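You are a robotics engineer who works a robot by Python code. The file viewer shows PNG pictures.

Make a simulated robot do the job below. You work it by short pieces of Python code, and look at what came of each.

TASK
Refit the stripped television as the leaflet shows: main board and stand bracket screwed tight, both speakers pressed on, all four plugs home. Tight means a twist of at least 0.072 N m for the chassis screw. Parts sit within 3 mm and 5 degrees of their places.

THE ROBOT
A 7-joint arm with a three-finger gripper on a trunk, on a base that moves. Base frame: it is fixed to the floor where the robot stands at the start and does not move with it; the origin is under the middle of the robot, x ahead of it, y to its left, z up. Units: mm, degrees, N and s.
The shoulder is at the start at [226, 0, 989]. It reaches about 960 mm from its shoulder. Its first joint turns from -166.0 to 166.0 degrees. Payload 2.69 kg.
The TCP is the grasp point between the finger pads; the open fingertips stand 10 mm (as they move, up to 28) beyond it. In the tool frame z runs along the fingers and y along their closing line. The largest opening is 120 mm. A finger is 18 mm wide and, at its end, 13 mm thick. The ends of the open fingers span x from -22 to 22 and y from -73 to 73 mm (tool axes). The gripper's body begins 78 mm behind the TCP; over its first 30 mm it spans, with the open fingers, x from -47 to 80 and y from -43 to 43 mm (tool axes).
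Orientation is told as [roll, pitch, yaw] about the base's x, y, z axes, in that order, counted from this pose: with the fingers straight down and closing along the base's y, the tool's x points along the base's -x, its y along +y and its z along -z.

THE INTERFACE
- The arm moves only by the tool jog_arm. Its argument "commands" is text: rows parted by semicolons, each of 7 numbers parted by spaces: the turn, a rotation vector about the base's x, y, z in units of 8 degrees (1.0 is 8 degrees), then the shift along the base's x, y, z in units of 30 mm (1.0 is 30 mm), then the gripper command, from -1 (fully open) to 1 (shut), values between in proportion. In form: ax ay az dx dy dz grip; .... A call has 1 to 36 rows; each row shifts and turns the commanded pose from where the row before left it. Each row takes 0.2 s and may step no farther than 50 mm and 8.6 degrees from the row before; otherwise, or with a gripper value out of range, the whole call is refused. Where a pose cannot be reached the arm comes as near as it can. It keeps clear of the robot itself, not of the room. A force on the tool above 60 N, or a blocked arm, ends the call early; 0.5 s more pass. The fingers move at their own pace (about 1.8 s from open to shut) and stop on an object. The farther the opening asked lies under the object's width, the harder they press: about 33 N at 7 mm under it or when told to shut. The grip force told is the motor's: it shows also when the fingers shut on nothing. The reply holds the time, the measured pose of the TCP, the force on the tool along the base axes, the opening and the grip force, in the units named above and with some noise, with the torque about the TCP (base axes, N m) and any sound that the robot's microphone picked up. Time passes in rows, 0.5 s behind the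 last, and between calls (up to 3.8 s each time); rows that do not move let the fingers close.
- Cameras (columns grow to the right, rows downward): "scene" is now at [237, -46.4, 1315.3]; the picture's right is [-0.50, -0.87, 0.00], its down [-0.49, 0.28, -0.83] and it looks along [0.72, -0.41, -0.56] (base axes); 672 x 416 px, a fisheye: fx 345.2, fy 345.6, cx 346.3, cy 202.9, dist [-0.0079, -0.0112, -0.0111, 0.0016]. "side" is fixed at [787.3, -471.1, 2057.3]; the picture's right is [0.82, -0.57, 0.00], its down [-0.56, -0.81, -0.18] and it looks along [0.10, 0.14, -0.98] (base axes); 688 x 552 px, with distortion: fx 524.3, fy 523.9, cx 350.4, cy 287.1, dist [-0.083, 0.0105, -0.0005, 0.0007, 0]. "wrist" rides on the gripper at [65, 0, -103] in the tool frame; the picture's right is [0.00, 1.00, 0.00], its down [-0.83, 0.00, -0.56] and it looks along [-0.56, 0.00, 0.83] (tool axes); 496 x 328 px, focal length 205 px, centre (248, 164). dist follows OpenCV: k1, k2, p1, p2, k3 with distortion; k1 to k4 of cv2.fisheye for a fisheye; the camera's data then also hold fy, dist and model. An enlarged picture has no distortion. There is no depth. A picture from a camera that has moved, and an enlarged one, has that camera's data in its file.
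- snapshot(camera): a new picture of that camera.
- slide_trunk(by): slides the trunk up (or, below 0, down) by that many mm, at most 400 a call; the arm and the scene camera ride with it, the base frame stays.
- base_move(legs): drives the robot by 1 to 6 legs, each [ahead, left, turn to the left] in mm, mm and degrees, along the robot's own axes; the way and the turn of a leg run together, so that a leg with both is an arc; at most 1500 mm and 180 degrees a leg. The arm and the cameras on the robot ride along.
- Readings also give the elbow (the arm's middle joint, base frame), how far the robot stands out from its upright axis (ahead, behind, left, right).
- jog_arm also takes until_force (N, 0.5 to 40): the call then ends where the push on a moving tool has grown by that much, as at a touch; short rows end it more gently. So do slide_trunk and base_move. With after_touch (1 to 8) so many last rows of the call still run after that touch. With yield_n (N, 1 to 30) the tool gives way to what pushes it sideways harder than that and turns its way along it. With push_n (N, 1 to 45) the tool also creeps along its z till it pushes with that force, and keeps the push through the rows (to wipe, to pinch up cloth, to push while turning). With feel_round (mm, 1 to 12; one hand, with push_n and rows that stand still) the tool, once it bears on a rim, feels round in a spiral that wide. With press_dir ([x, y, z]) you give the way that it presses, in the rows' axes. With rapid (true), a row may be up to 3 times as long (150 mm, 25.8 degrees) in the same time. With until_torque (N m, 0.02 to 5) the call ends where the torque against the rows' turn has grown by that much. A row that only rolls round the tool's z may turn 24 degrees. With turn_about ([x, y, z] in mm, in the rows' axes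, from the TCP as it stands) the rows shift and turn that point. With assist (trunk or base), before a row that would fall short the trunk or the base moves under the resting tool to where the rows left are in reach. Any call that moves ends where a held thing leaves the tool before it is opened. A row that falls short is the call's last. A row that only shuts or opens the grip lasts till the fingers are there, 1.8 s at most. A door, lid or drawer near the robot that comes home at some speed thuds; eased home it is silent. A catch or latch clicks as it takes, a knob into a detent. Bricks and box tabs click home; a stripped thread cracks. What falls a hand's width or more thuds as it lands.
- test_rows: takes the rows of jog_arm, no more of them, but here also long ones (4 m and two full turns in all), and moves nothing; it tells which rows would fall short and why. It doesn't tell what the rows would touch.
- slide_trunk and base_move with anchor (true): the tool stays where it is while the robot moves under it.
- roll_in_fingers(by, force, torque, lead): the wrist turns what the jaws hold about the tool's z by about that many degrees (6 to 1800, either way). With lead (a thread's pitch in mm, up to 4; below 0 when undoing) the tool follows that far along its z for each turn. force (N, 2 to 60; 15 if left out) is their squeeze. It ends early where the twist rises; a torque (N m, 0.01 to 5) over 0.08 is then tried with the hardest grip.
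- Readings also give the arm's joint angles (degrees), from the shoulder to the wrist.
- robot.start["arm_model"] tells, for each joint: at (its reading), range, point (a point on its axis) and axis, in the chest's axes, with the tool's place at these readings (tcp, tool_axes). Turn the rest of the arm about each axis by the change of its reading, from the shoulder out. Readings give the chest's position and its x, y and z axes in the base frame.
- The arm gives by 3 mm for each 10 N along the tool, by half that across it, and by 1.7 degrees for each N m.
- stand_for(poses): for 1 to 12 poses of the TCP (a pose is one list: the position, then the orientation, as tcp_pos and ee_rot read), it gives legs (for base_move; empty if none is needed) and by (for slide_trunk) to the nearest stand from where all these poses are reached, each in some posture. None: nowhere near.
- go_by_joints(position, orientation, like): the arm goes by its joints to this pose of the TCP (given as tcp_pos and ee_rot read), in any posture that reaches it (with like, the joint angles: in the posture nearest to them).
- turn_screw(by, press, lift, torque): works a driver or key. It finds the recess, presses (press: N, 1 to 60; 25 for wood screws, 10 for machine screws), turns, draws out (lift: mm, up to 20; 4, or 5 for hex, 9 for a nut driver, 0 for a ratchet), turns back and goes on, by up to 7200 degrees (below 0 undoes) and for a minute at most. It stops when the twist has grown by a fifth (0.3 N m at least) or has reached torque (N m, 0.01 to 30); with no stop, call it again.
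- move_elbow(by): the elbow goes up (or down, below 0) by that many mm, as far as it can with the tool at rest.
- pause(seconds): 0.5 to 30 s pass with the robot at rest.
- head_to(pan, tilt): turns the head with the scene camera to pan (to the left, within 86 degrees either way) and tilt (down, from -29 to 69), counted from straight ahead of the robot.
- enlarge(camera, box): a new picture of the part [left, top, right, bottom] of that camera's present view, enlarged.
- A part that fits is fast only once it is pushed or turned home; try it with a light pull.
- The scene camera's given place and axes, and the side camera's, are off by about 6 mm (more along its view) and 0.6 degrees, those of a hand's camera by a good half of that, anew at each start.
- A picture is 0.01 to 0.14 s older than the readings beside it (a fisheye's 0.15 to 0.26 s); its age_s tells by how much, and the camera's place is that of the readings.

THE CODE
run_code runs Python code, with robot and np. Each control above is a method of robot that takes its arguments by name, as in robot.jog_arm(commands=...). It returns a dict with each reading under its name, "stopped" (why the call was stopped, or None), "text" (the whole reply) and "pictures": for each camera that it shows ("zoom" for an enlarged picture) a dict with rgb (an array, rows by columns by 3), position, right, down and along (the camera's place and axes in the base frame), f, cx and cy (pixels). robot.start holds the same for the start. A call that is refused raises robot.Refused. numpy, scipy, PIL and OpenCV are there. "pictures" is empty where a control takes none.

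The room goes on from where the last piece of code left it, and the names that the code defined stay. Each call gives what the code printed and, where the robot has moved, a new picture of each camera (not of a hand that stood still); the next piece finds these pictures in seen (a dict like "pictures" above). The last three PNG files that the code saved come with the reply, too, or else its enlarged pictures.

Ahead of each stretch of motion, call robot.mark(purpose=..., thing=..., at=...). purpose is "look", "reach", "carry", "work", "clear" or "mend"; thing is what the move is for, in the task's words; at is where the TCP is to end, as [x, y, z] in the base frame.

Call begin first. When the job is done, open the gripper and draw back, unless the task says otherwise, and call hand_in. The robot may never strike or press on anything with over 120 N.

Request:
begin()

```text
The code runs in /workdir/runs/start0.
time: 0.0
tcp_pos: [523.5, 104.0, 1019.0]
ee_rot: [0.0, -0.1, 0.0]
wrist_force: [-0.2, 0.1, -0.4]
ft_torque: [0.01, 0.01, -0.02]
gripper_width: 119.9
grasp_force: 0.2
joint angles: [-89.7, 112.9, 55.7, 121.7, -128.5, -103.7, -44.0]
elbow: [253.0, 324.3, 1149.0]
trunk travel left (down, up): [-566.0, 48.0]
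robot x, y, heading: [1.2, -2.6, -0.1]
stands out: [575.0, 306.0, 401.0, 306.0]
chest position: [126.5, 0.0, 989.1]
chest axes: [[1.0, 0.0, 0.0], [0.0, 1.0, 0.0], [0.0, 0.0, 1.0]]
head pan, tilt: [-29.8, 34.2]
at 0 s; pictures: scene, wrist, side
```

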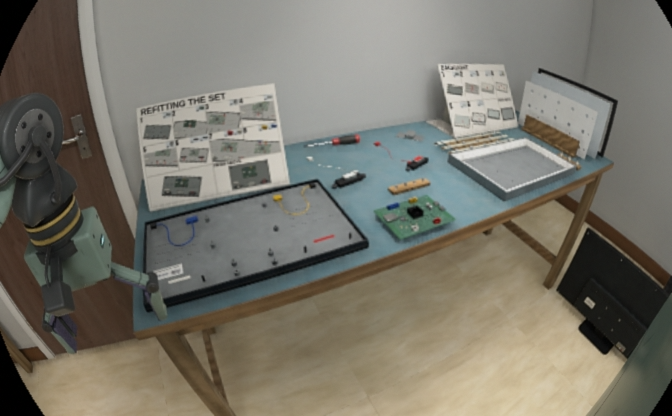

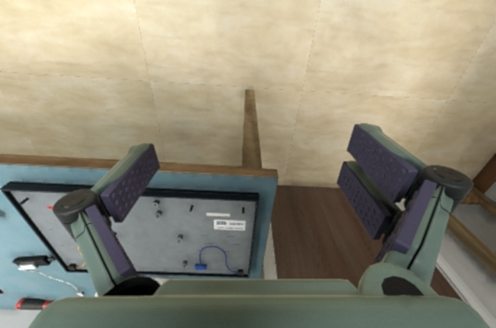

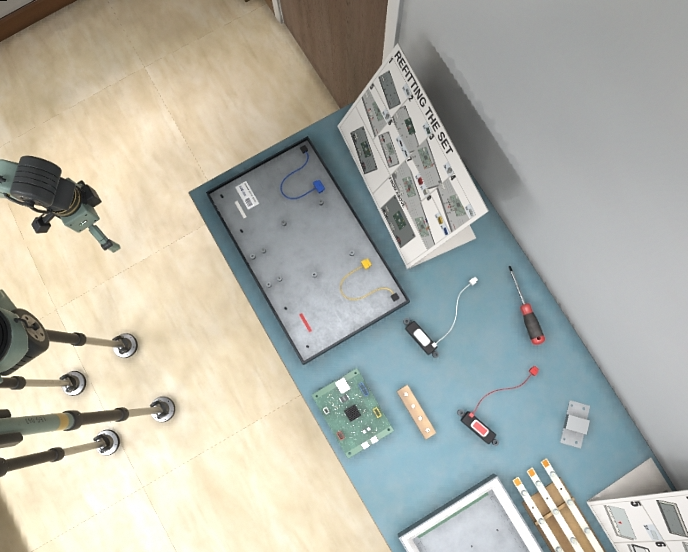

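```python
print(robot.start.keys())
print(robot.start['arm_model'])
r=robot.enlarge(camera='scene', box=[130,75,300,215])
z=r['pictures']['zoom']
print(z['rgb'].shape, {k:v for k,v in z.items() if k!='rgb'})
print(r['text'])
```

```text
dict_keys(['stopped', 'text', 'time', 'tcp_pos', 'ee_rot', 'wrist_force', 'ft_torque', 'gripper_width', 'grasp_force', 'joint angles', 'elbow', 'trunk travel left (down, up)', 'robot x, y, heading', 'stands out', 'chest position', 'chest axes', 'head pan, tilt', 'pictures', 'arm_model'])
{'at': [-89.73, 112.94, 55.67, 121.72, -128.5, -103.68, -43.96], 'range': [[-164.0, 164.0], [-66.0, 124.0], [-147.0, 147.0], [2.0, 147.0], [-164.0, 164.0], [-115.0, 115.0], [-172.0, 172.0]], 'point': [[100.0, 0.0, 100.0], [100.0, 0.0, 0.0], [100.5, 99.5, 42.1], [130.7, 323.6, 158.6], [226.6, 269.4, 207.3], [397.8, 104.3, 265.2], [397.8, 104.3, 195.2]], 'axis': [[0.0, 0.0, -1.0], [1.0, -0.0047, 0.0], [0.0043, 0.9209, 0.3898], [0.5654, 0.3192, -0.7605], [0.6993, -0.6745, 0.2368], [-0.6943, -0.7197, 0.0002], [0.0, -0.0003, -1.0]], 'slides': [False, False, False, False, False, False, False], 'tcp': [397.8, 104.2, 29.8], 'tool_axes': [[-1.0, 0.0002, 0.0], [0.0002, 1.0, -0.0003], [0.0, -0.0003, -1.0]]}
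(672, 672, 3) {'position': array([ 237. ,  -46.4, 1315.3]), 'right': array([-0.4967, -0.8679,  0.    ]), 'down': array([-0.4879,  0.2792, -0.8271]), 'along': array([ 0.7178, -0.4108, -0.5621]), 'f': 1046.0, 'cx': 813.0, 'cy': 554.8, 'age_s': 0.188}
3.03 times; it has an f, cx and cy of its own
at 0 s; pictures: 002_zoom.png
```

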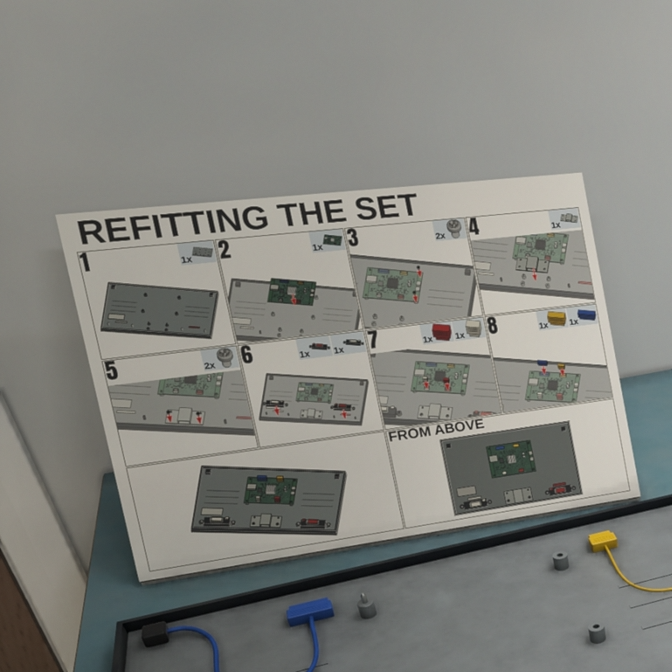

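```python
from PIL import Image
import cv2
def zoom(cam, box, name=None, scale=1):
    r=robot.enlarge(camera=cam, box=box)
    z=r['pictures']['zoom']
    if name:
        im=Image.fromarray(z['rgb'])
        if scale!=1: im=im.resize((int(im.width*scale),int(im.height*scale)),Image.LANCZOS)
        im.save(name)
    return z
a=zoom('scene',[138,100,213,160],'a.png',1.6)
b=zoom('scene',[205,90,280,150],'b.png',1.6)
c=zoom('scene',[210,125,290,195],'c.png',1.6)
print(a['f'],b['f'],c['f'])
```

```text
2154.9 2506.8 2506.8
at 0 s; pictures: a.png, b.png, c.png
```

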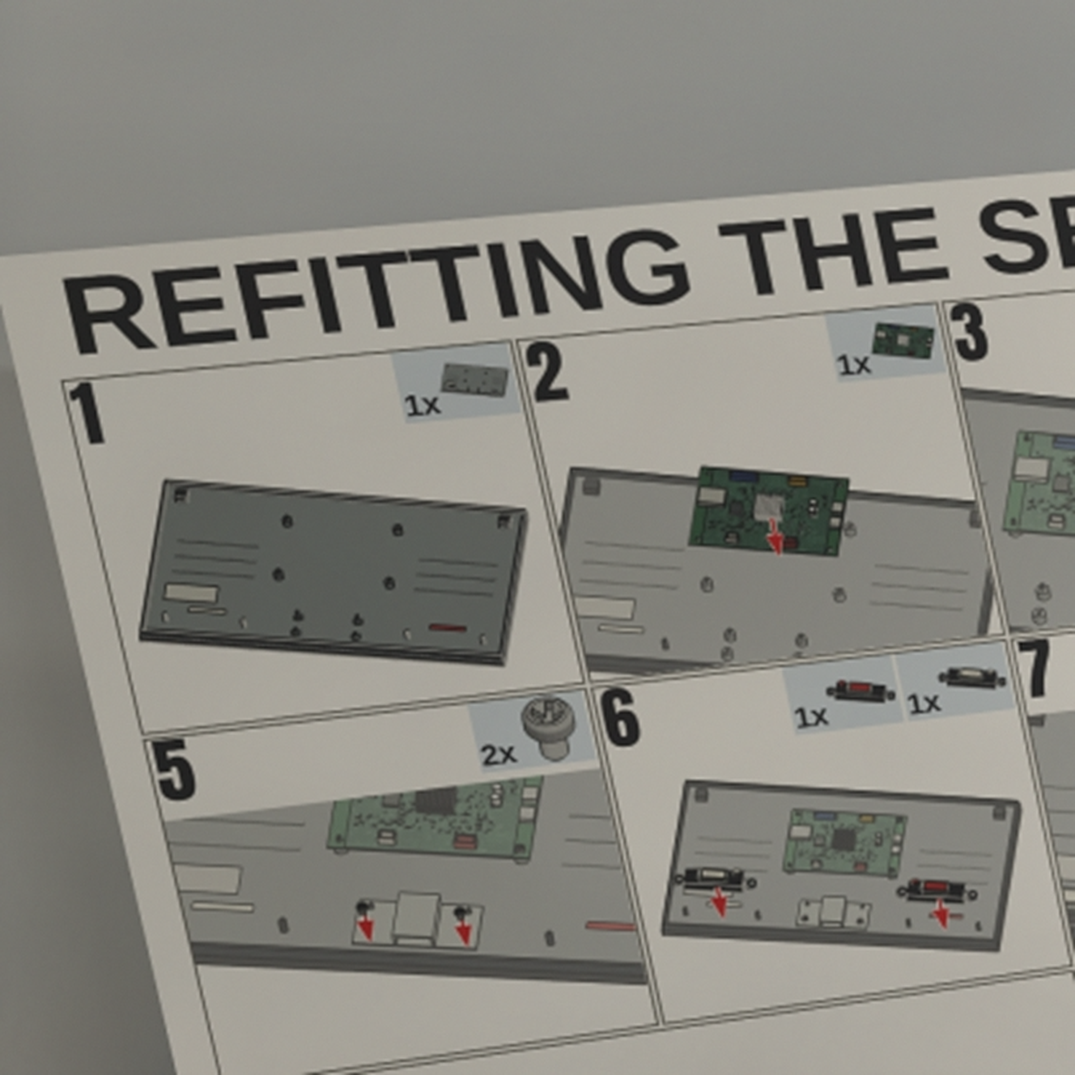

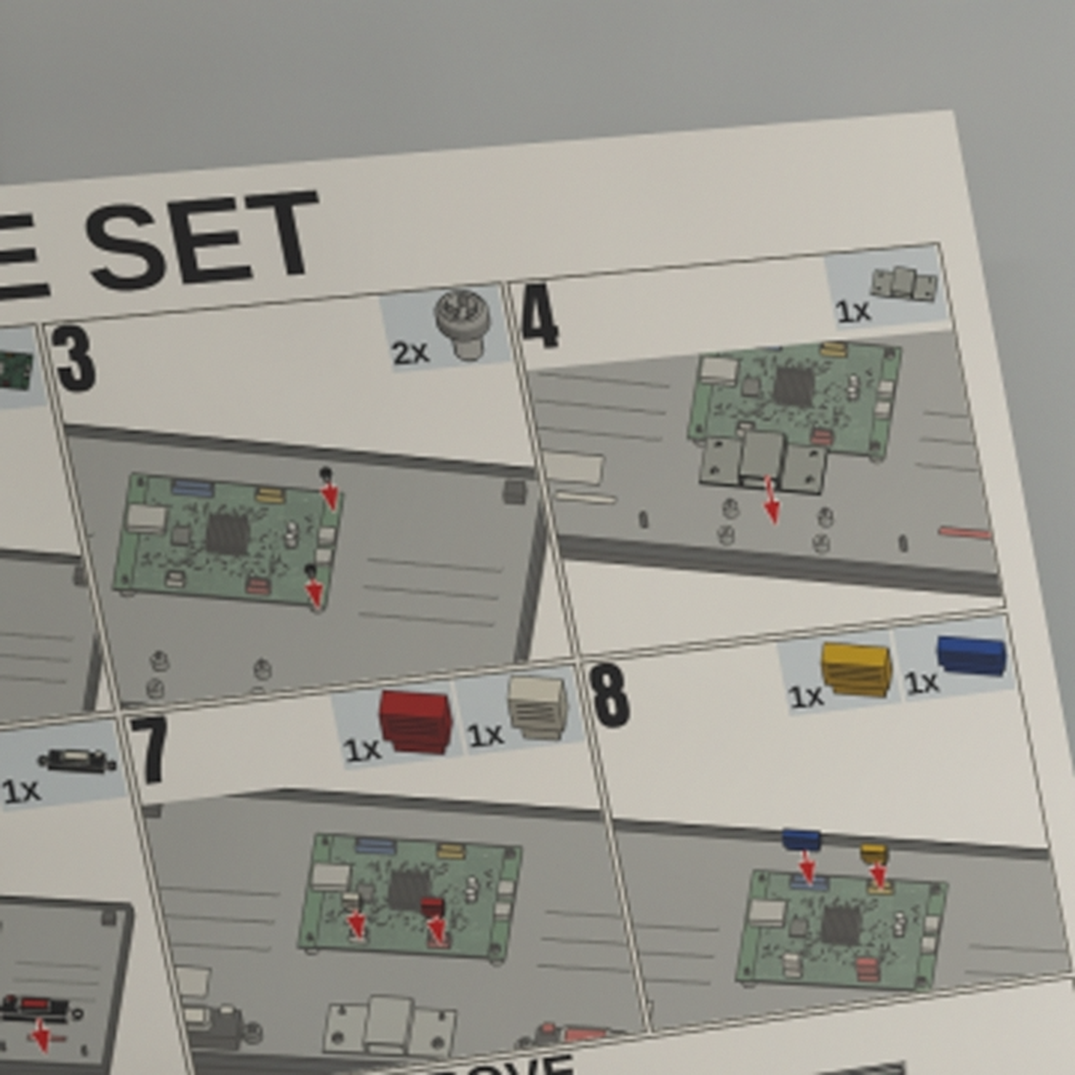

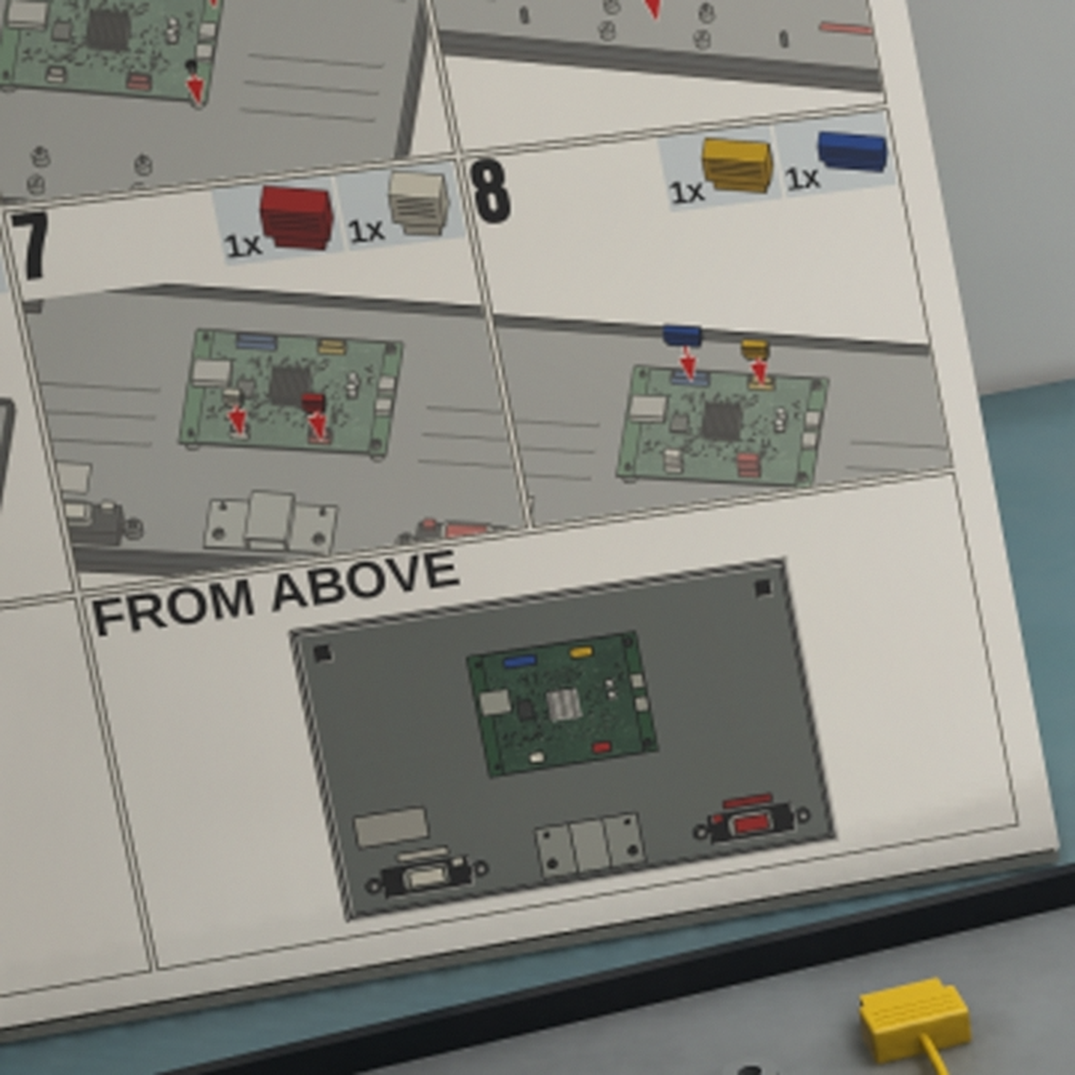

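```python
a=zoom('side',[190,130,420,370],'a.png',1.5)
b=zoom('side',[300,360,450,470],'b.png',1.5)
c=zoom('side',[395,255,605,460],'c.png',1.5)
print(a['f'],b['f'],c['f'])
```

```text
1179.4 2373.4 1362.0
at 0 s; pictures: a.png, b.png, c.png
```

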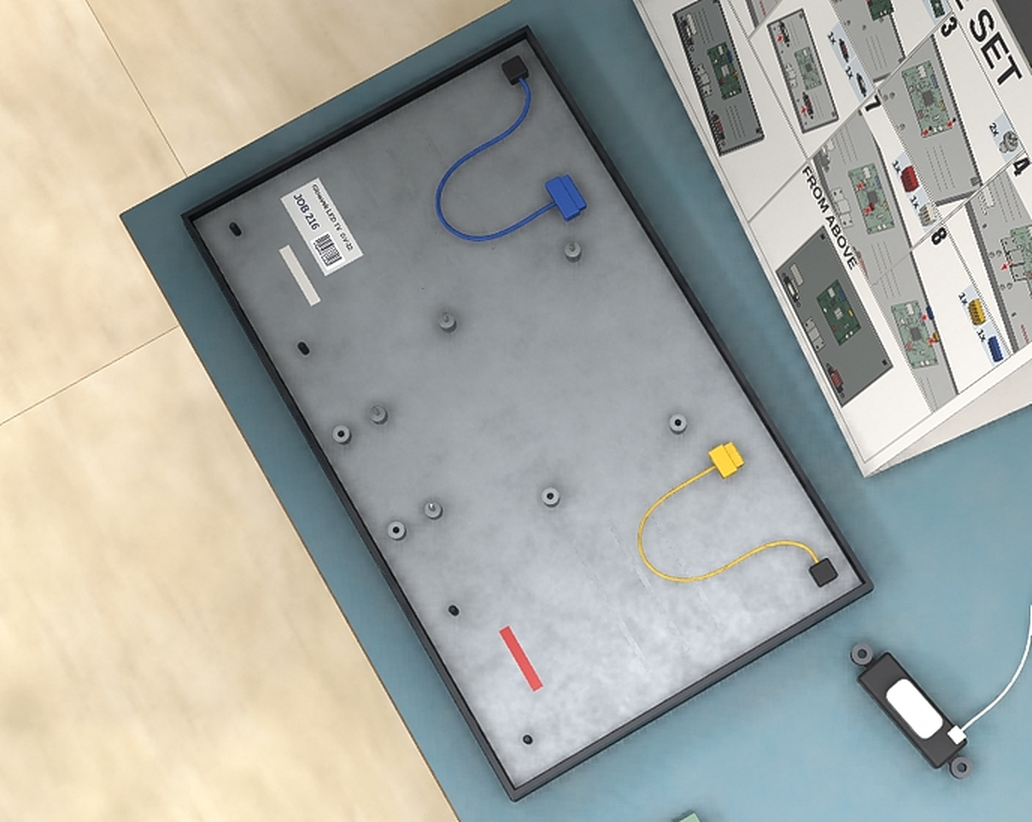

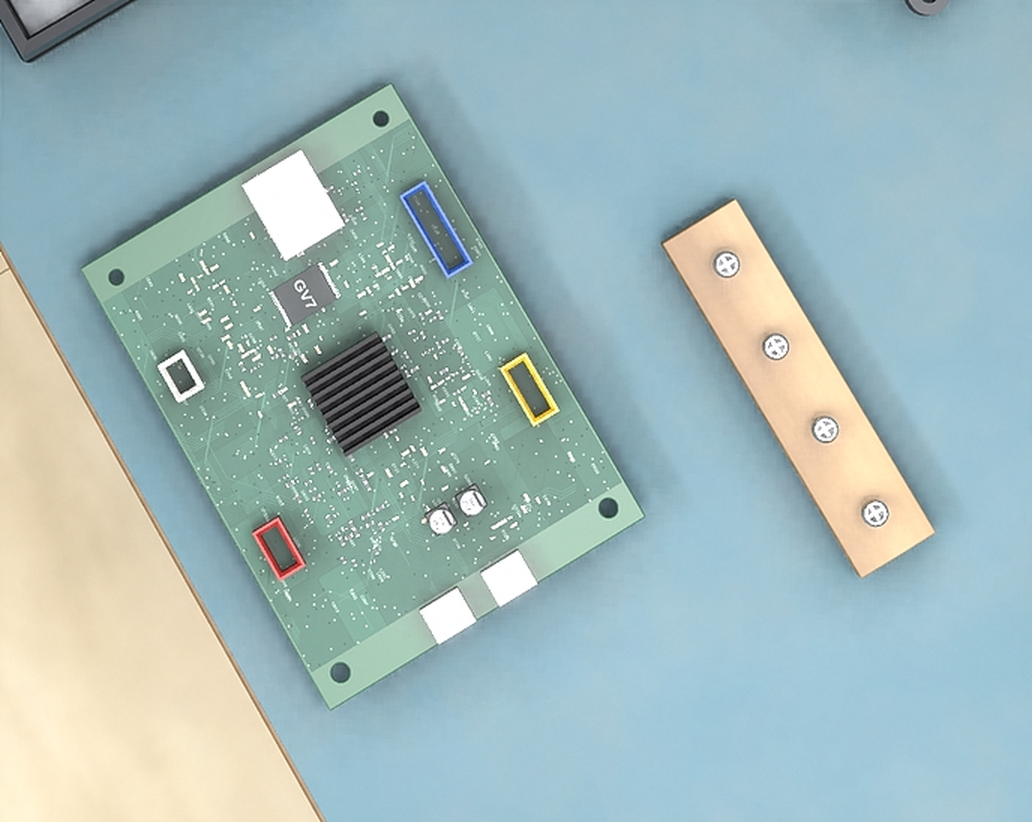

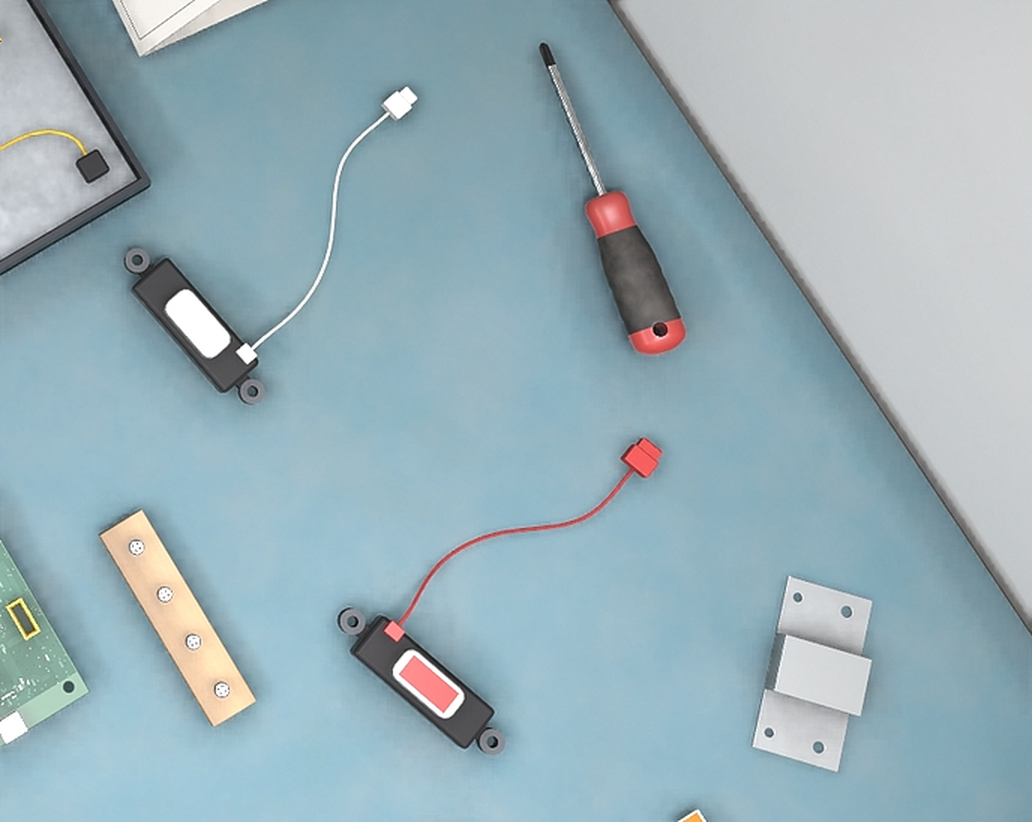

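```python
a=zoom('scene',[365,170,465,250],'a.png',1.5)
b=zoom('scene',[295,120,435,200],'b.png',1.5)
c=zoom('scene',[135,175,380,315],'c.png',1.8)
print(a['f'],b['f'],c['f'])
```

```text
2189.4 1595.0 797.1
at 0 s; pictures: a.png, b.png, c.png
```

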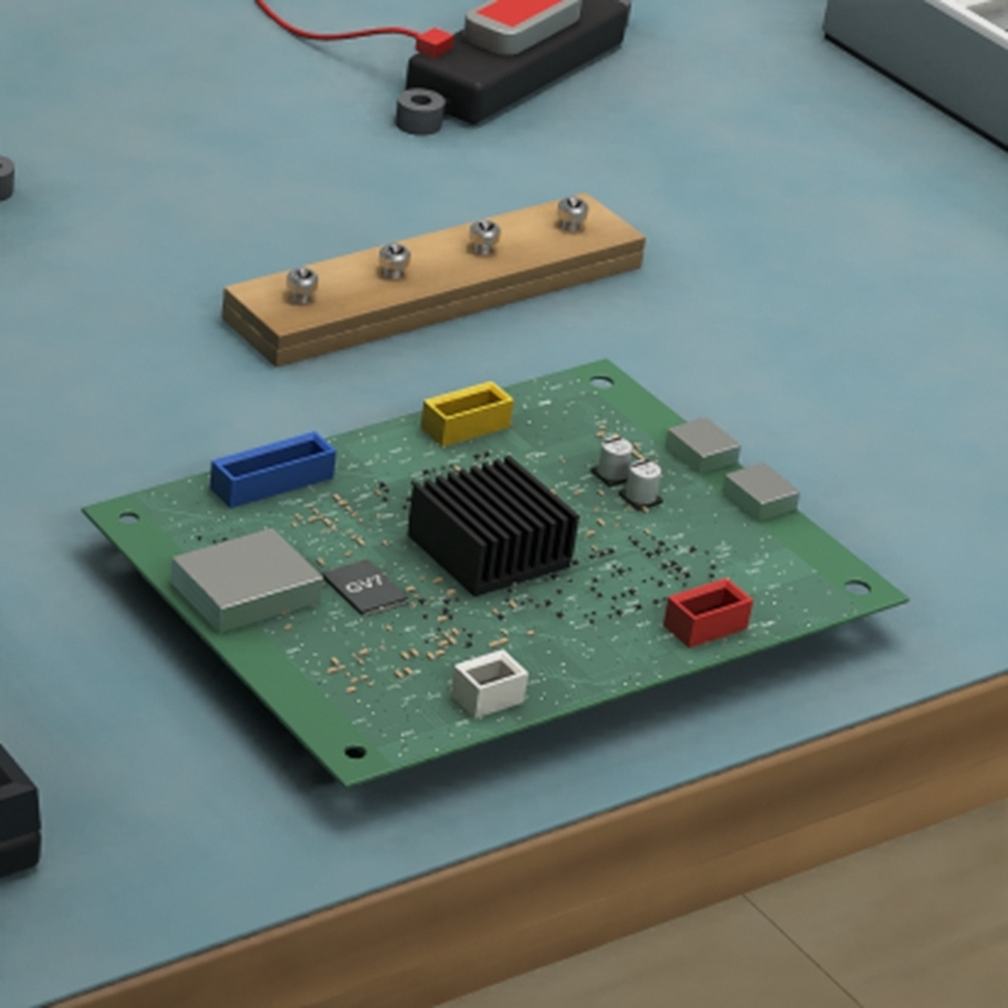

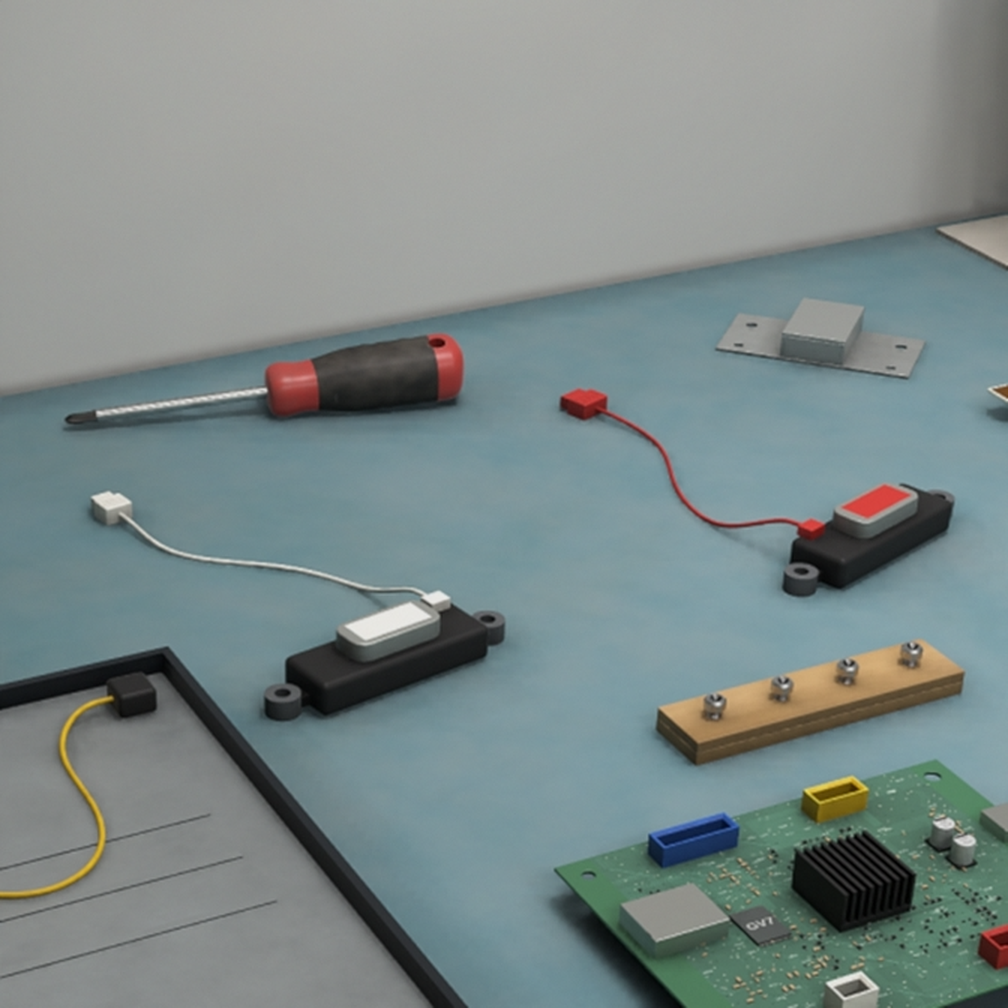

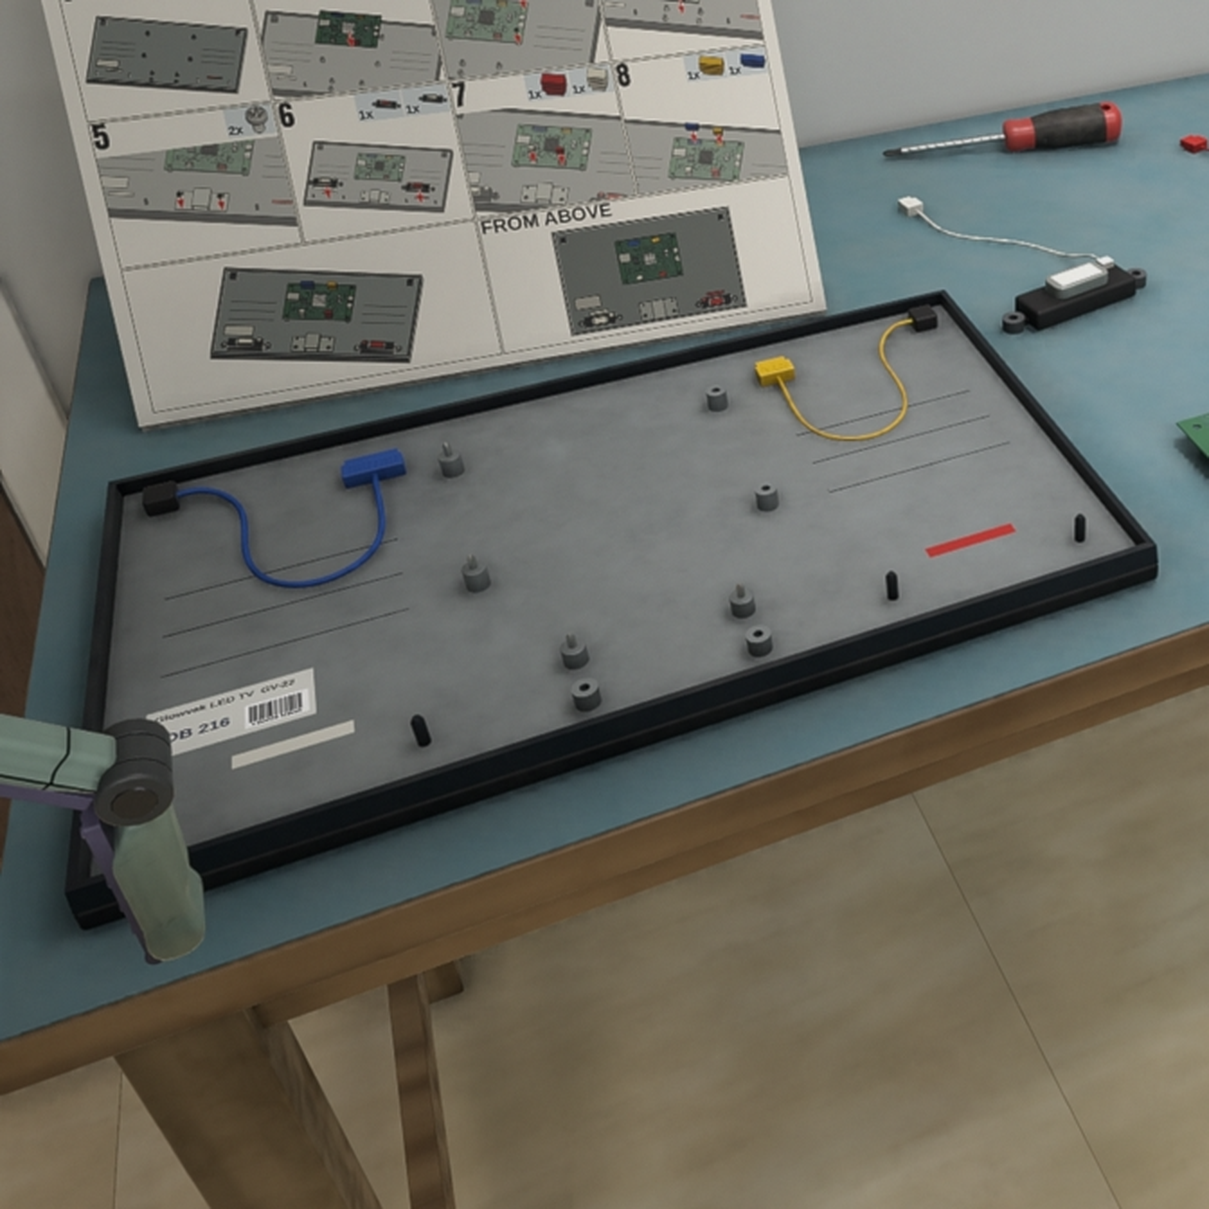

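```python
from scipy.spatial.transform import Rotation as Rot
from scipy.optimize import least_squares
np.set_printoptions(precision=2, suppress=True, linewidth=160)
def ray(p,u,v):
    d=np.array(p['right'])*(u-p['cx'])/p['f']+np.array(p['down'])*(v-p['cy'])/p['f']+np.array(p['along'])
    return np.array(p['position'],float), d/np.linalg.norm(d)
def proj(p,P):
    q=np.array(P,float)-np.array(p['position'])
    zz=q@np.array(p['along'])
    return np.stack([p['cx']+p['f']*(q@np.array(p['right']))/zz, p['cy']+p['f']*(q@np.array(p['down']))/zz],-1)
def onz(p,u,v,z):
    o,d=ray(p,u,v); return o+d*(z-o[2])/d[2]
def tri(rays):
    A=np.zeros((3,3));b=np.zeros(3)
    for o,d in rays:
        M=np.eye(3)-np.outer(d,d);A+=M;b+=M@o
    P=np.linalg.solve(A,b)
    return P,[np.linalg.norm(np.cross(P-o,d)) for o,d in rays]
sc_a,sc_b,sc_c=a,b,c
sd_a=zoom('side',[190,130,420,370]); sd_b=zoom('side',[300,360,450,470]); sd_c=zoom('side',[395,255,605,460])
def T(n,p1,uv1,s1,p2,uv2,s2):
    P,e=tri([ray(p1,uv1[0]/s1,uv1[1]/s1),ray(p2,uv2[0]/s2,uv2[1]/s2)]);print(n,P,np.round(e[0]*2,1));return P
T('boss far R',sc_c,(716,390),1.8,sd_a,(678,423),1.5)
T('boss near R',sc_c,(766,488),1.8,sd_a,(550,496),1.5)
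T('br boss L',sc_c,(585,688),1.8,sd_a,(341,434),1.5)
T('br boss R',sc_c,(758,634),1.8,sd_a,(396,530),1.5)
T('red strip',sc_c,(926,550),1.8,sd_a,(510,627),1.5)
T('board h1',sc_a,(128,516),1.5,sd_b,(381,118),1.5)
T('board h2',sc_a,(601,381),1.5,sd_b,(608,508),1.5)
T('board h3',sc_a,(858,587),1.5,sd_b,(340,672),1.5)
T('board h4',sc_a,(355,751),1.5,sd_b,(116,276),1.5)
T('screw1',sc_a,(302,276),1.5,sd_b,(727,264),1.5)
T('screw4',sc_a,(573,204),1.5,sd_b,(875,513),1.5)
T('sink',sc_a,(482,545),1.5,sd_b,(303,375),1.5)
T('bracket h',sc_b,(751,325),1.5,sd_c,(847,611),1.5)
T('bracket h',sc_b,(891,368),1.5,sd_c,(769,732),1.5)
T('spk w',sc_b,(283,694),1.5,sd_c,(137,259),1.5)
print({k:(v if k!='rgb' else v.shape) for k,v in robot.start['pictures']['side'].items()})
print({k:(v if k!='rgb' else v.shape) for k,v in robot.start['pictures']['wrist'].items()})
a=zoom('side',[0,140,200,500],'a.png',1.5)
b=zoom('wrist',[300,100,496,328],'b.png',2)
c=zoom('scene',[0,180,190,380],'c.png',1.5)
```

```text
boss far R [ 963.3  -222.48  827.04] 4.1
boss near R [ 858.12 -215.08  826.46] 2.8
br boss L [760.56 -90.89 822.68] 4.1
br boss R [ 754.69 -172.73  823.08] 2.7
red strip [ 782.58 -275.12  812.49] 1.8
board h1 [ 806.15 -464.59  811.89] 0.2
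board h2 [ 794.83 -615.77  811.5 ] 1.0
board h3 [ 689.19 -608.59  811.17] 2.4
board h4 [ 700.5  -457.39  811.21] 1.7
screw1 [ 875.25 -572.24  816.34] 0.2
screw4 [ 868.1  -667.62  816.53] 0.6
sink [ 734.75 -520.88  827.43] 2.9
bracket h [1205.98 -846.19  798.41] 1.9
bracket h [1123.08 -874.73  798.38] 0.9
spk w [ 977.51 -432.    807.29] 0.9
{'position': array([ 787.3, -471.1, 2057.3]), 'right': array([ 0.82, -0.57,  0.  ]), 'down': array([-0.56, -0.81, -0.18]), 'along': array([ 0.1 ,  0.14, -0.98]), 'f': 524.3, 'cx': 350.4, 'cy': 287.1, 'fy': 523.9, 'dist': array([-0.08,  0.01, -0.  ,  0.  ,  0.  ]), 'model': 'radial', 'age_s': 0.128, 'rgb': (552, 688, 3)}
{'position': array([ 458.7,  104.9, 1119.8]), 'right': array([-0.,  1.,  0.]), 'down': array([0.83, 0.  , 0.56]), 'along': array([ 0.56,  0.  , -0.83]), 'f': 204.6, 'cx': 248.0, 'cy': 164.0, 'age_s': 0.111, 'rgb': (328, 496, 3)}
at 0 s; pictures: a.png, b.png, c.png
```

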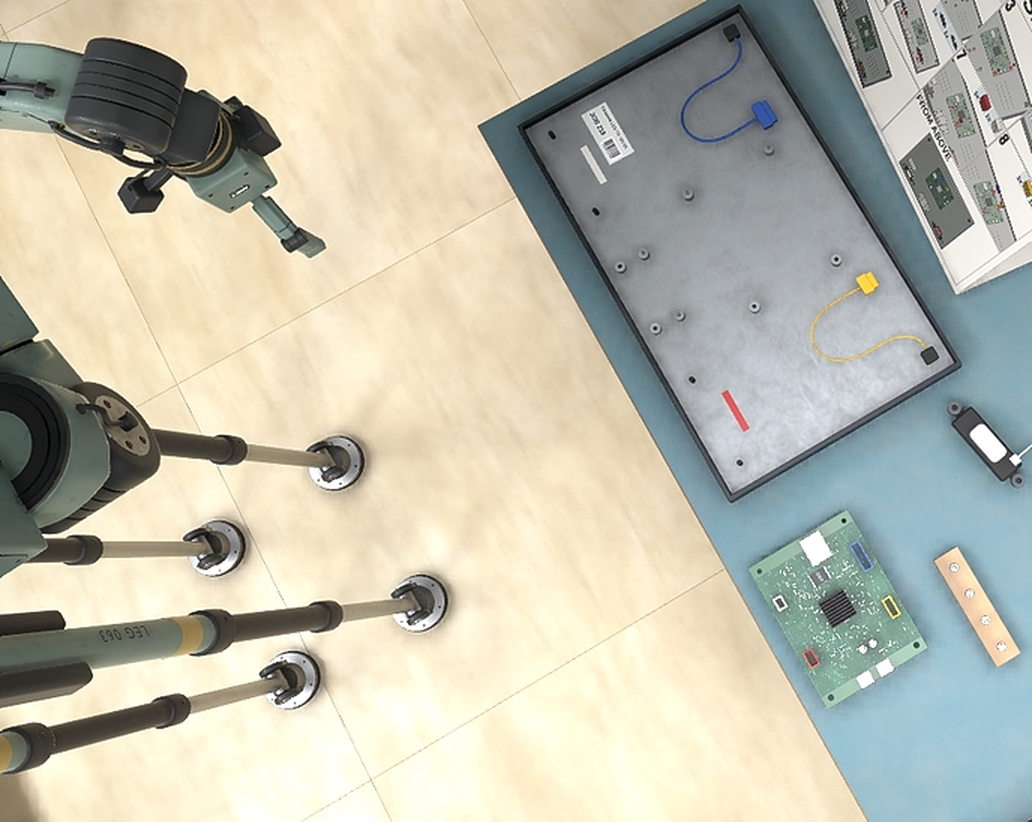

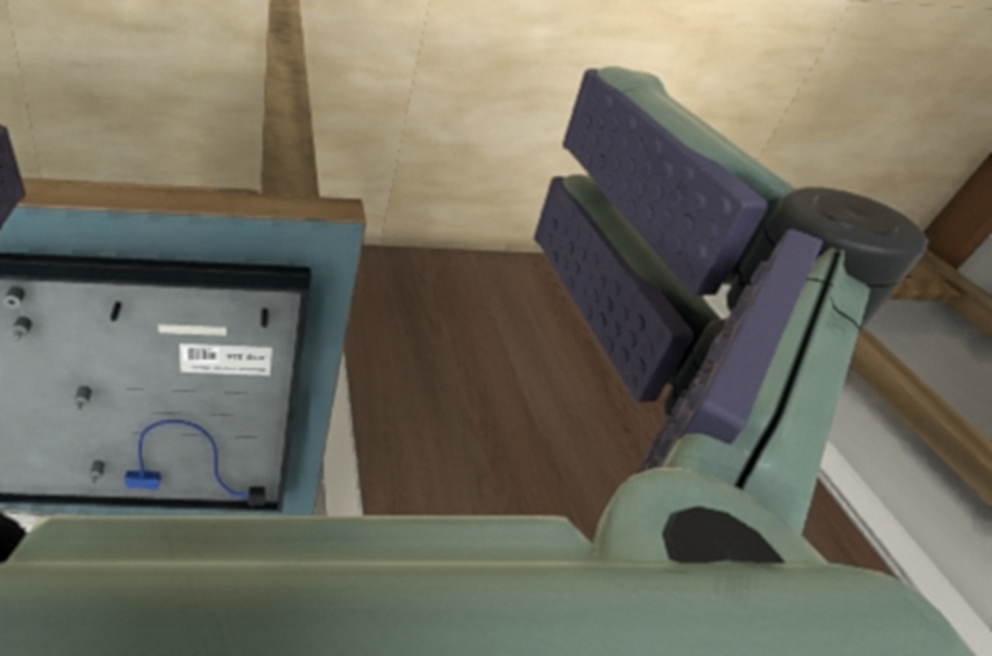

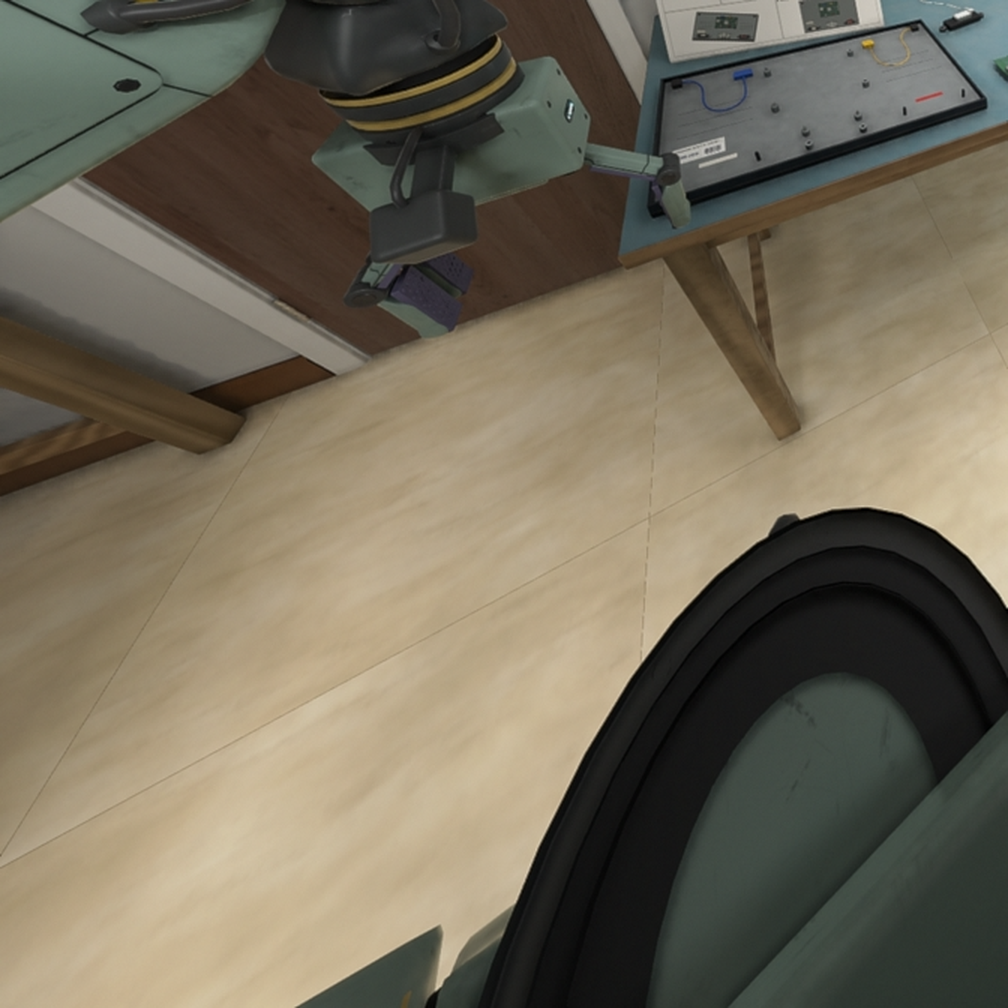

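```python
np.set_printoptions(precision=4, suppress=True, linewidth=160)
for i in range(3):
    r=robot.snapshot(camera='wrist'); p=r['pictures']['wrist']
    print({k:v for k,v in p.items() if k!='rgb'})
print(r['text'], r.keys())
np.set_printoptions(precision=2, suppress=True, linewidth=160)
wa=zoom('wrist',[325,115,445,245],'a.png',2.5)
wb=zoom('wrist',[50,125,170,255],'b.png',2.5)
wc=zoom('wrist',[120,170,280,285],'c.png',2.5)
print({k:v for k,v in wa.items() if k!='rgb'},wa['rgb'].shape)
print([m for m in dir(robot) if not m.startswith('_')])
```

```text
{'position': array([ 458.7,  104.9, 1119.8]), 'right': array([-0.0037,  1.    ,  0.0007]), 'down': array([0.8318, 0.0027, 0.5551]), 'along': array([ 0.5551,  0.0026, -0.8318]), 'f': 204.6, 'cx': 248.0, 'cy': 164.0, 'age_s': 0.111}
{'position': array([ 458.7,  104.9, 1119.8]), 'right': array([-0.0037,  1.    ,  0.0007]), 'down': array([0.8318, 0.0027, 0.5551]), 'along': array([ 0.5551,  0.0026, -0.8318]), 'f': 204.6, 'cx': 248.0, 'cy': 164.0, 'age_s': 0.111}
{'position': array([ 458.7,  104.9, 1119.8]), 'right': array([-0.0037,  1.    ,  0.0007]), 'down': array([0.8318, 0.0027, 0.5551]), 'along': array([ 0.5551,  0.0026, -0.8318]), 'f': 204.6, 'cx': 248.0, 'cy': 164.0, 'age_s': 0.111}
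taken dict_keys(['stopped', 'text', 'taken', 'pictures'])
{'position': array([ 458.7,  104.9, 1119.8]), 'right': array([-0.,  1.,  0.]), 'down': array([0.83, 0.  , 0.56]), 'along': array([ 0.56,  0.  , -0.83]), 'f': 516.2, 'cx': -97.7, 'cy': 123.6, 'age_s': 0.111} (328, 496, 3)
['Refused', 'start']
at 0 s; pictures: a.png, b.png, c.png
```

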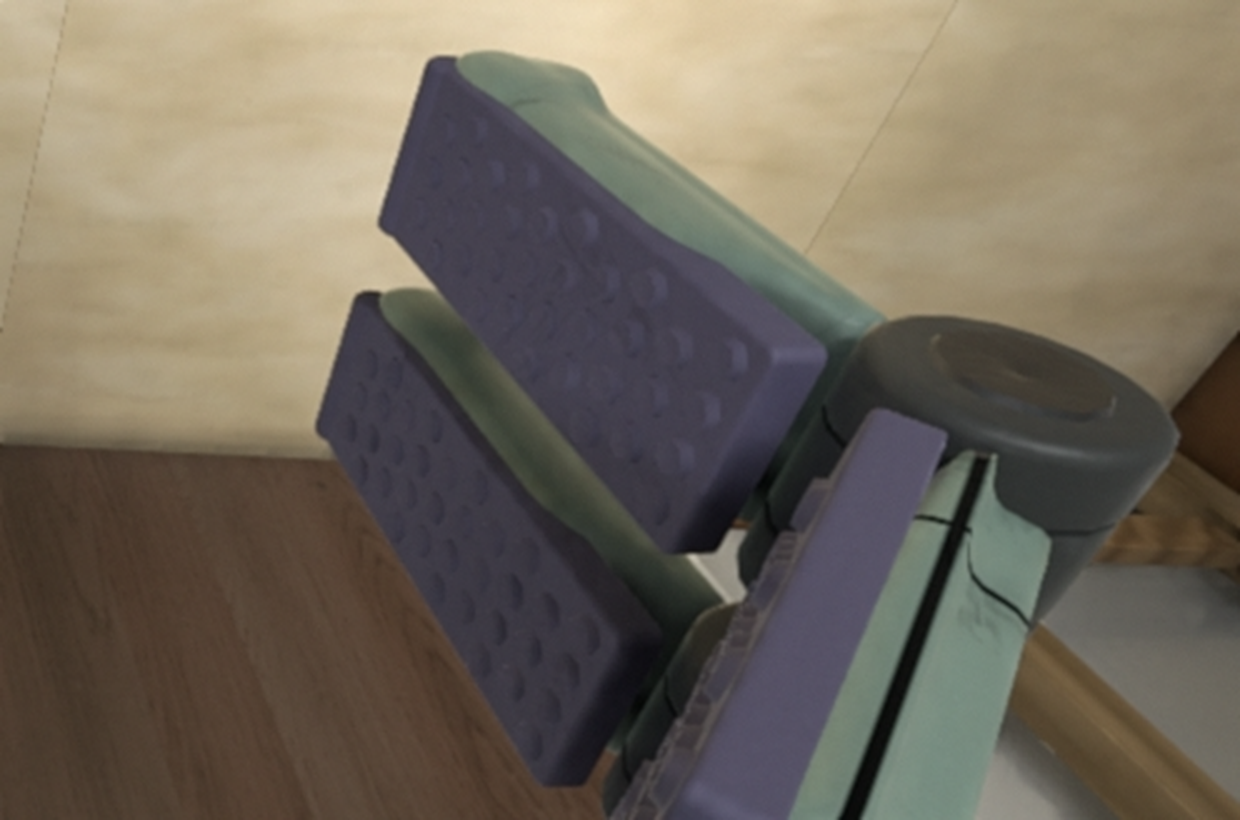

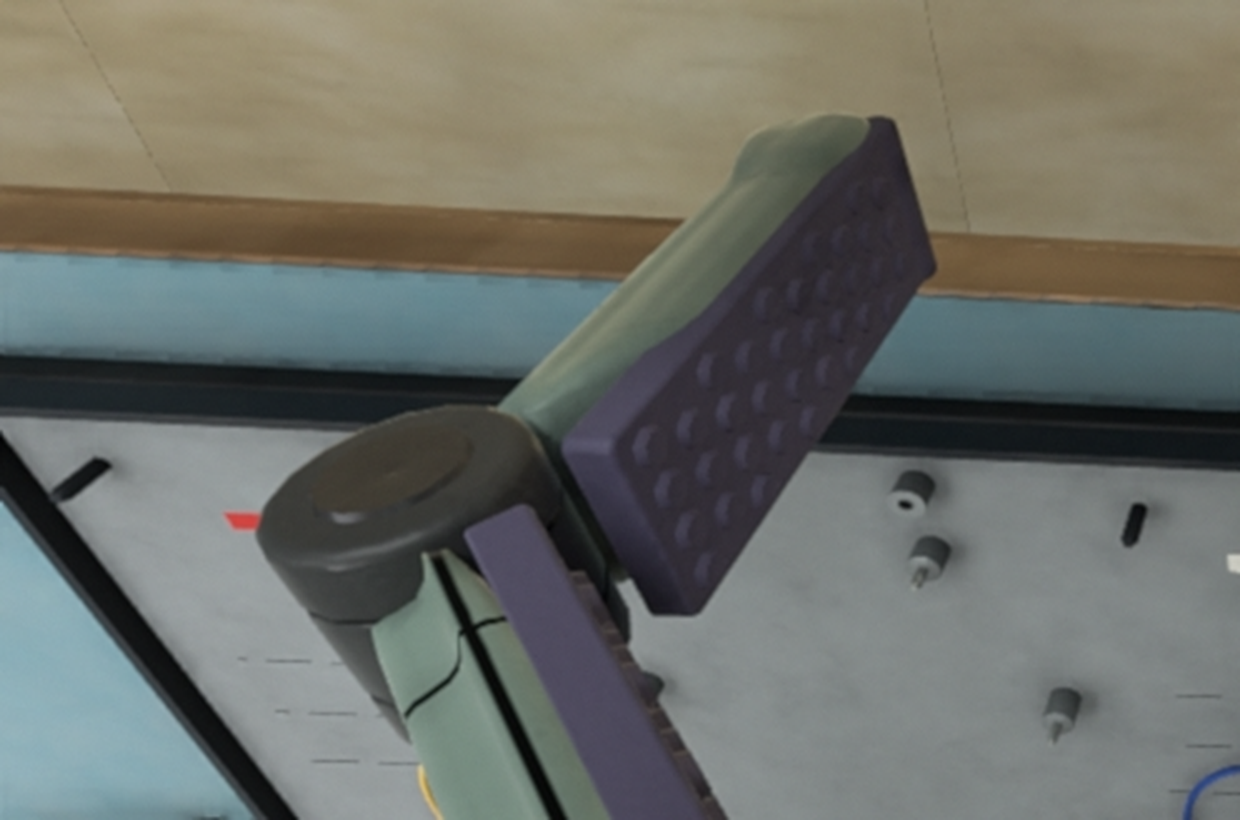

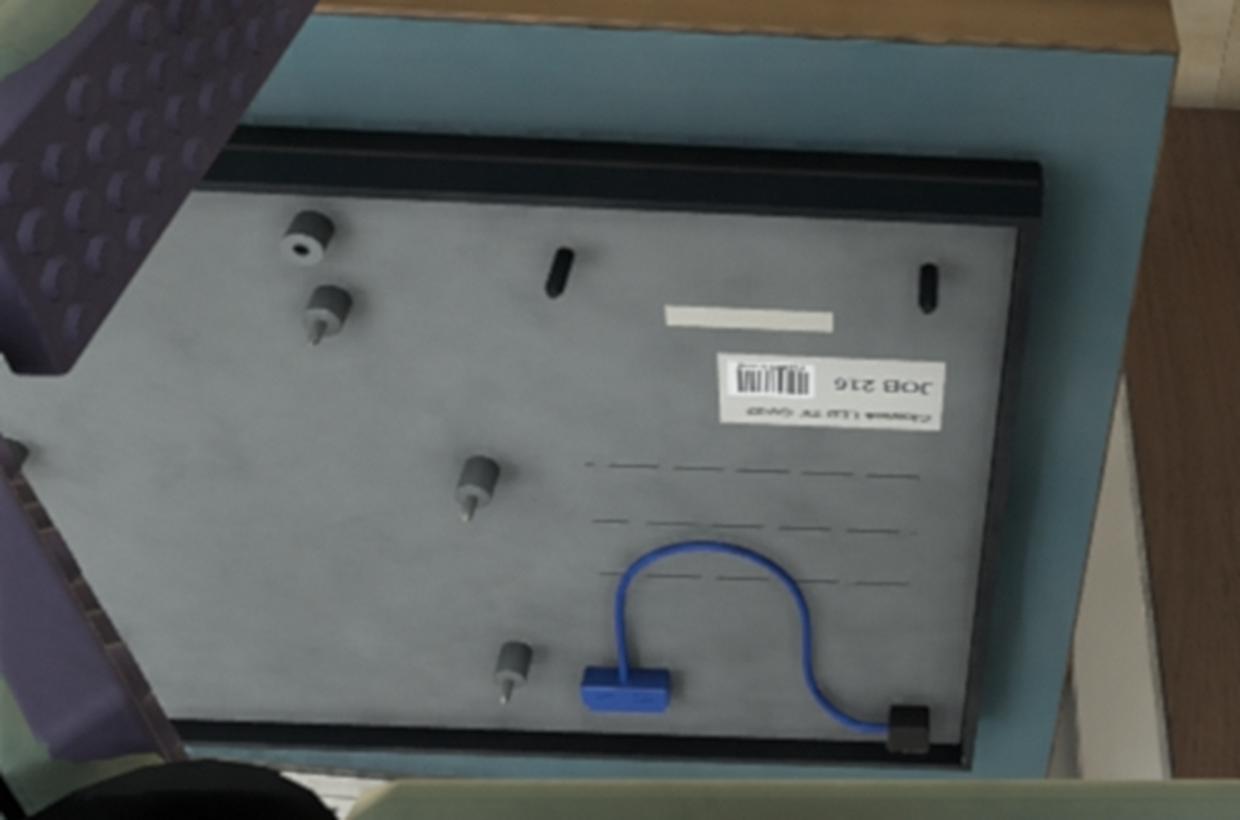

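```python
R0=np.diag([-1.,1,-1])
def Rof(e): return Rot.from_euler('xyz',e,degrees=True).as_matrix()@R0
def eof(R): return Rot.from_matrix(R@R0).as_euler('xyz',degrees=True)
def Rcam(p): return np.stack([p['right'],p['down'],p['along']],1)
tcp0=np.array([524.3,104.2,1018.9]); Rt0=Rof([0,0,0])
def padpt(p,u,v,y,s=2.5):
    o,d=ray(p,u/s,v/s); o=Rt0.T@(o-tcp0); d=Rt0.T@d
    return o+d*(y-o[1])/d[1]
for uv in [(428,58),(378,228),(355,296),(316,432),(768,350),(668,552),(541,785)]: print('dbl',padpt(wa,*uv,60))
for uv in [(893,119),(937,272),(616,447),(699,613)]: print('sgl',padpt(wb,*uv,-60))
a=zoom('side',[300,165,345,210],'a.png',1.5)
b=zoom('scene',[262,185,297,215],'b.png',1.5)
c=zoom('scene',[385,170,425,200],'c.png',1.5)
print(a['f'],b['f'],c['f'])
```

```text
dbl [21.22 60.    5.61]
dbl [ 4.28 60.    5.11]
dbl [-3.62 60.    5.41]
dbl [-20.27  60.     4.75]
dbl [ 22.   60.  -39.6]
dbl [  6.37  60.   -40.2 ]
dbl [-17.69  60.   -40.19]
sgl [  3.02 -60.    15.94]
sgl [-16.06 -60.    16.  ]
sgl [  3.77 -60.   -33.79]
sgl [-13.41 -60.   -33.79]
6304.6 2506.8 2506.8
at 0 s; pictures: a.png, b.png, c.png
```

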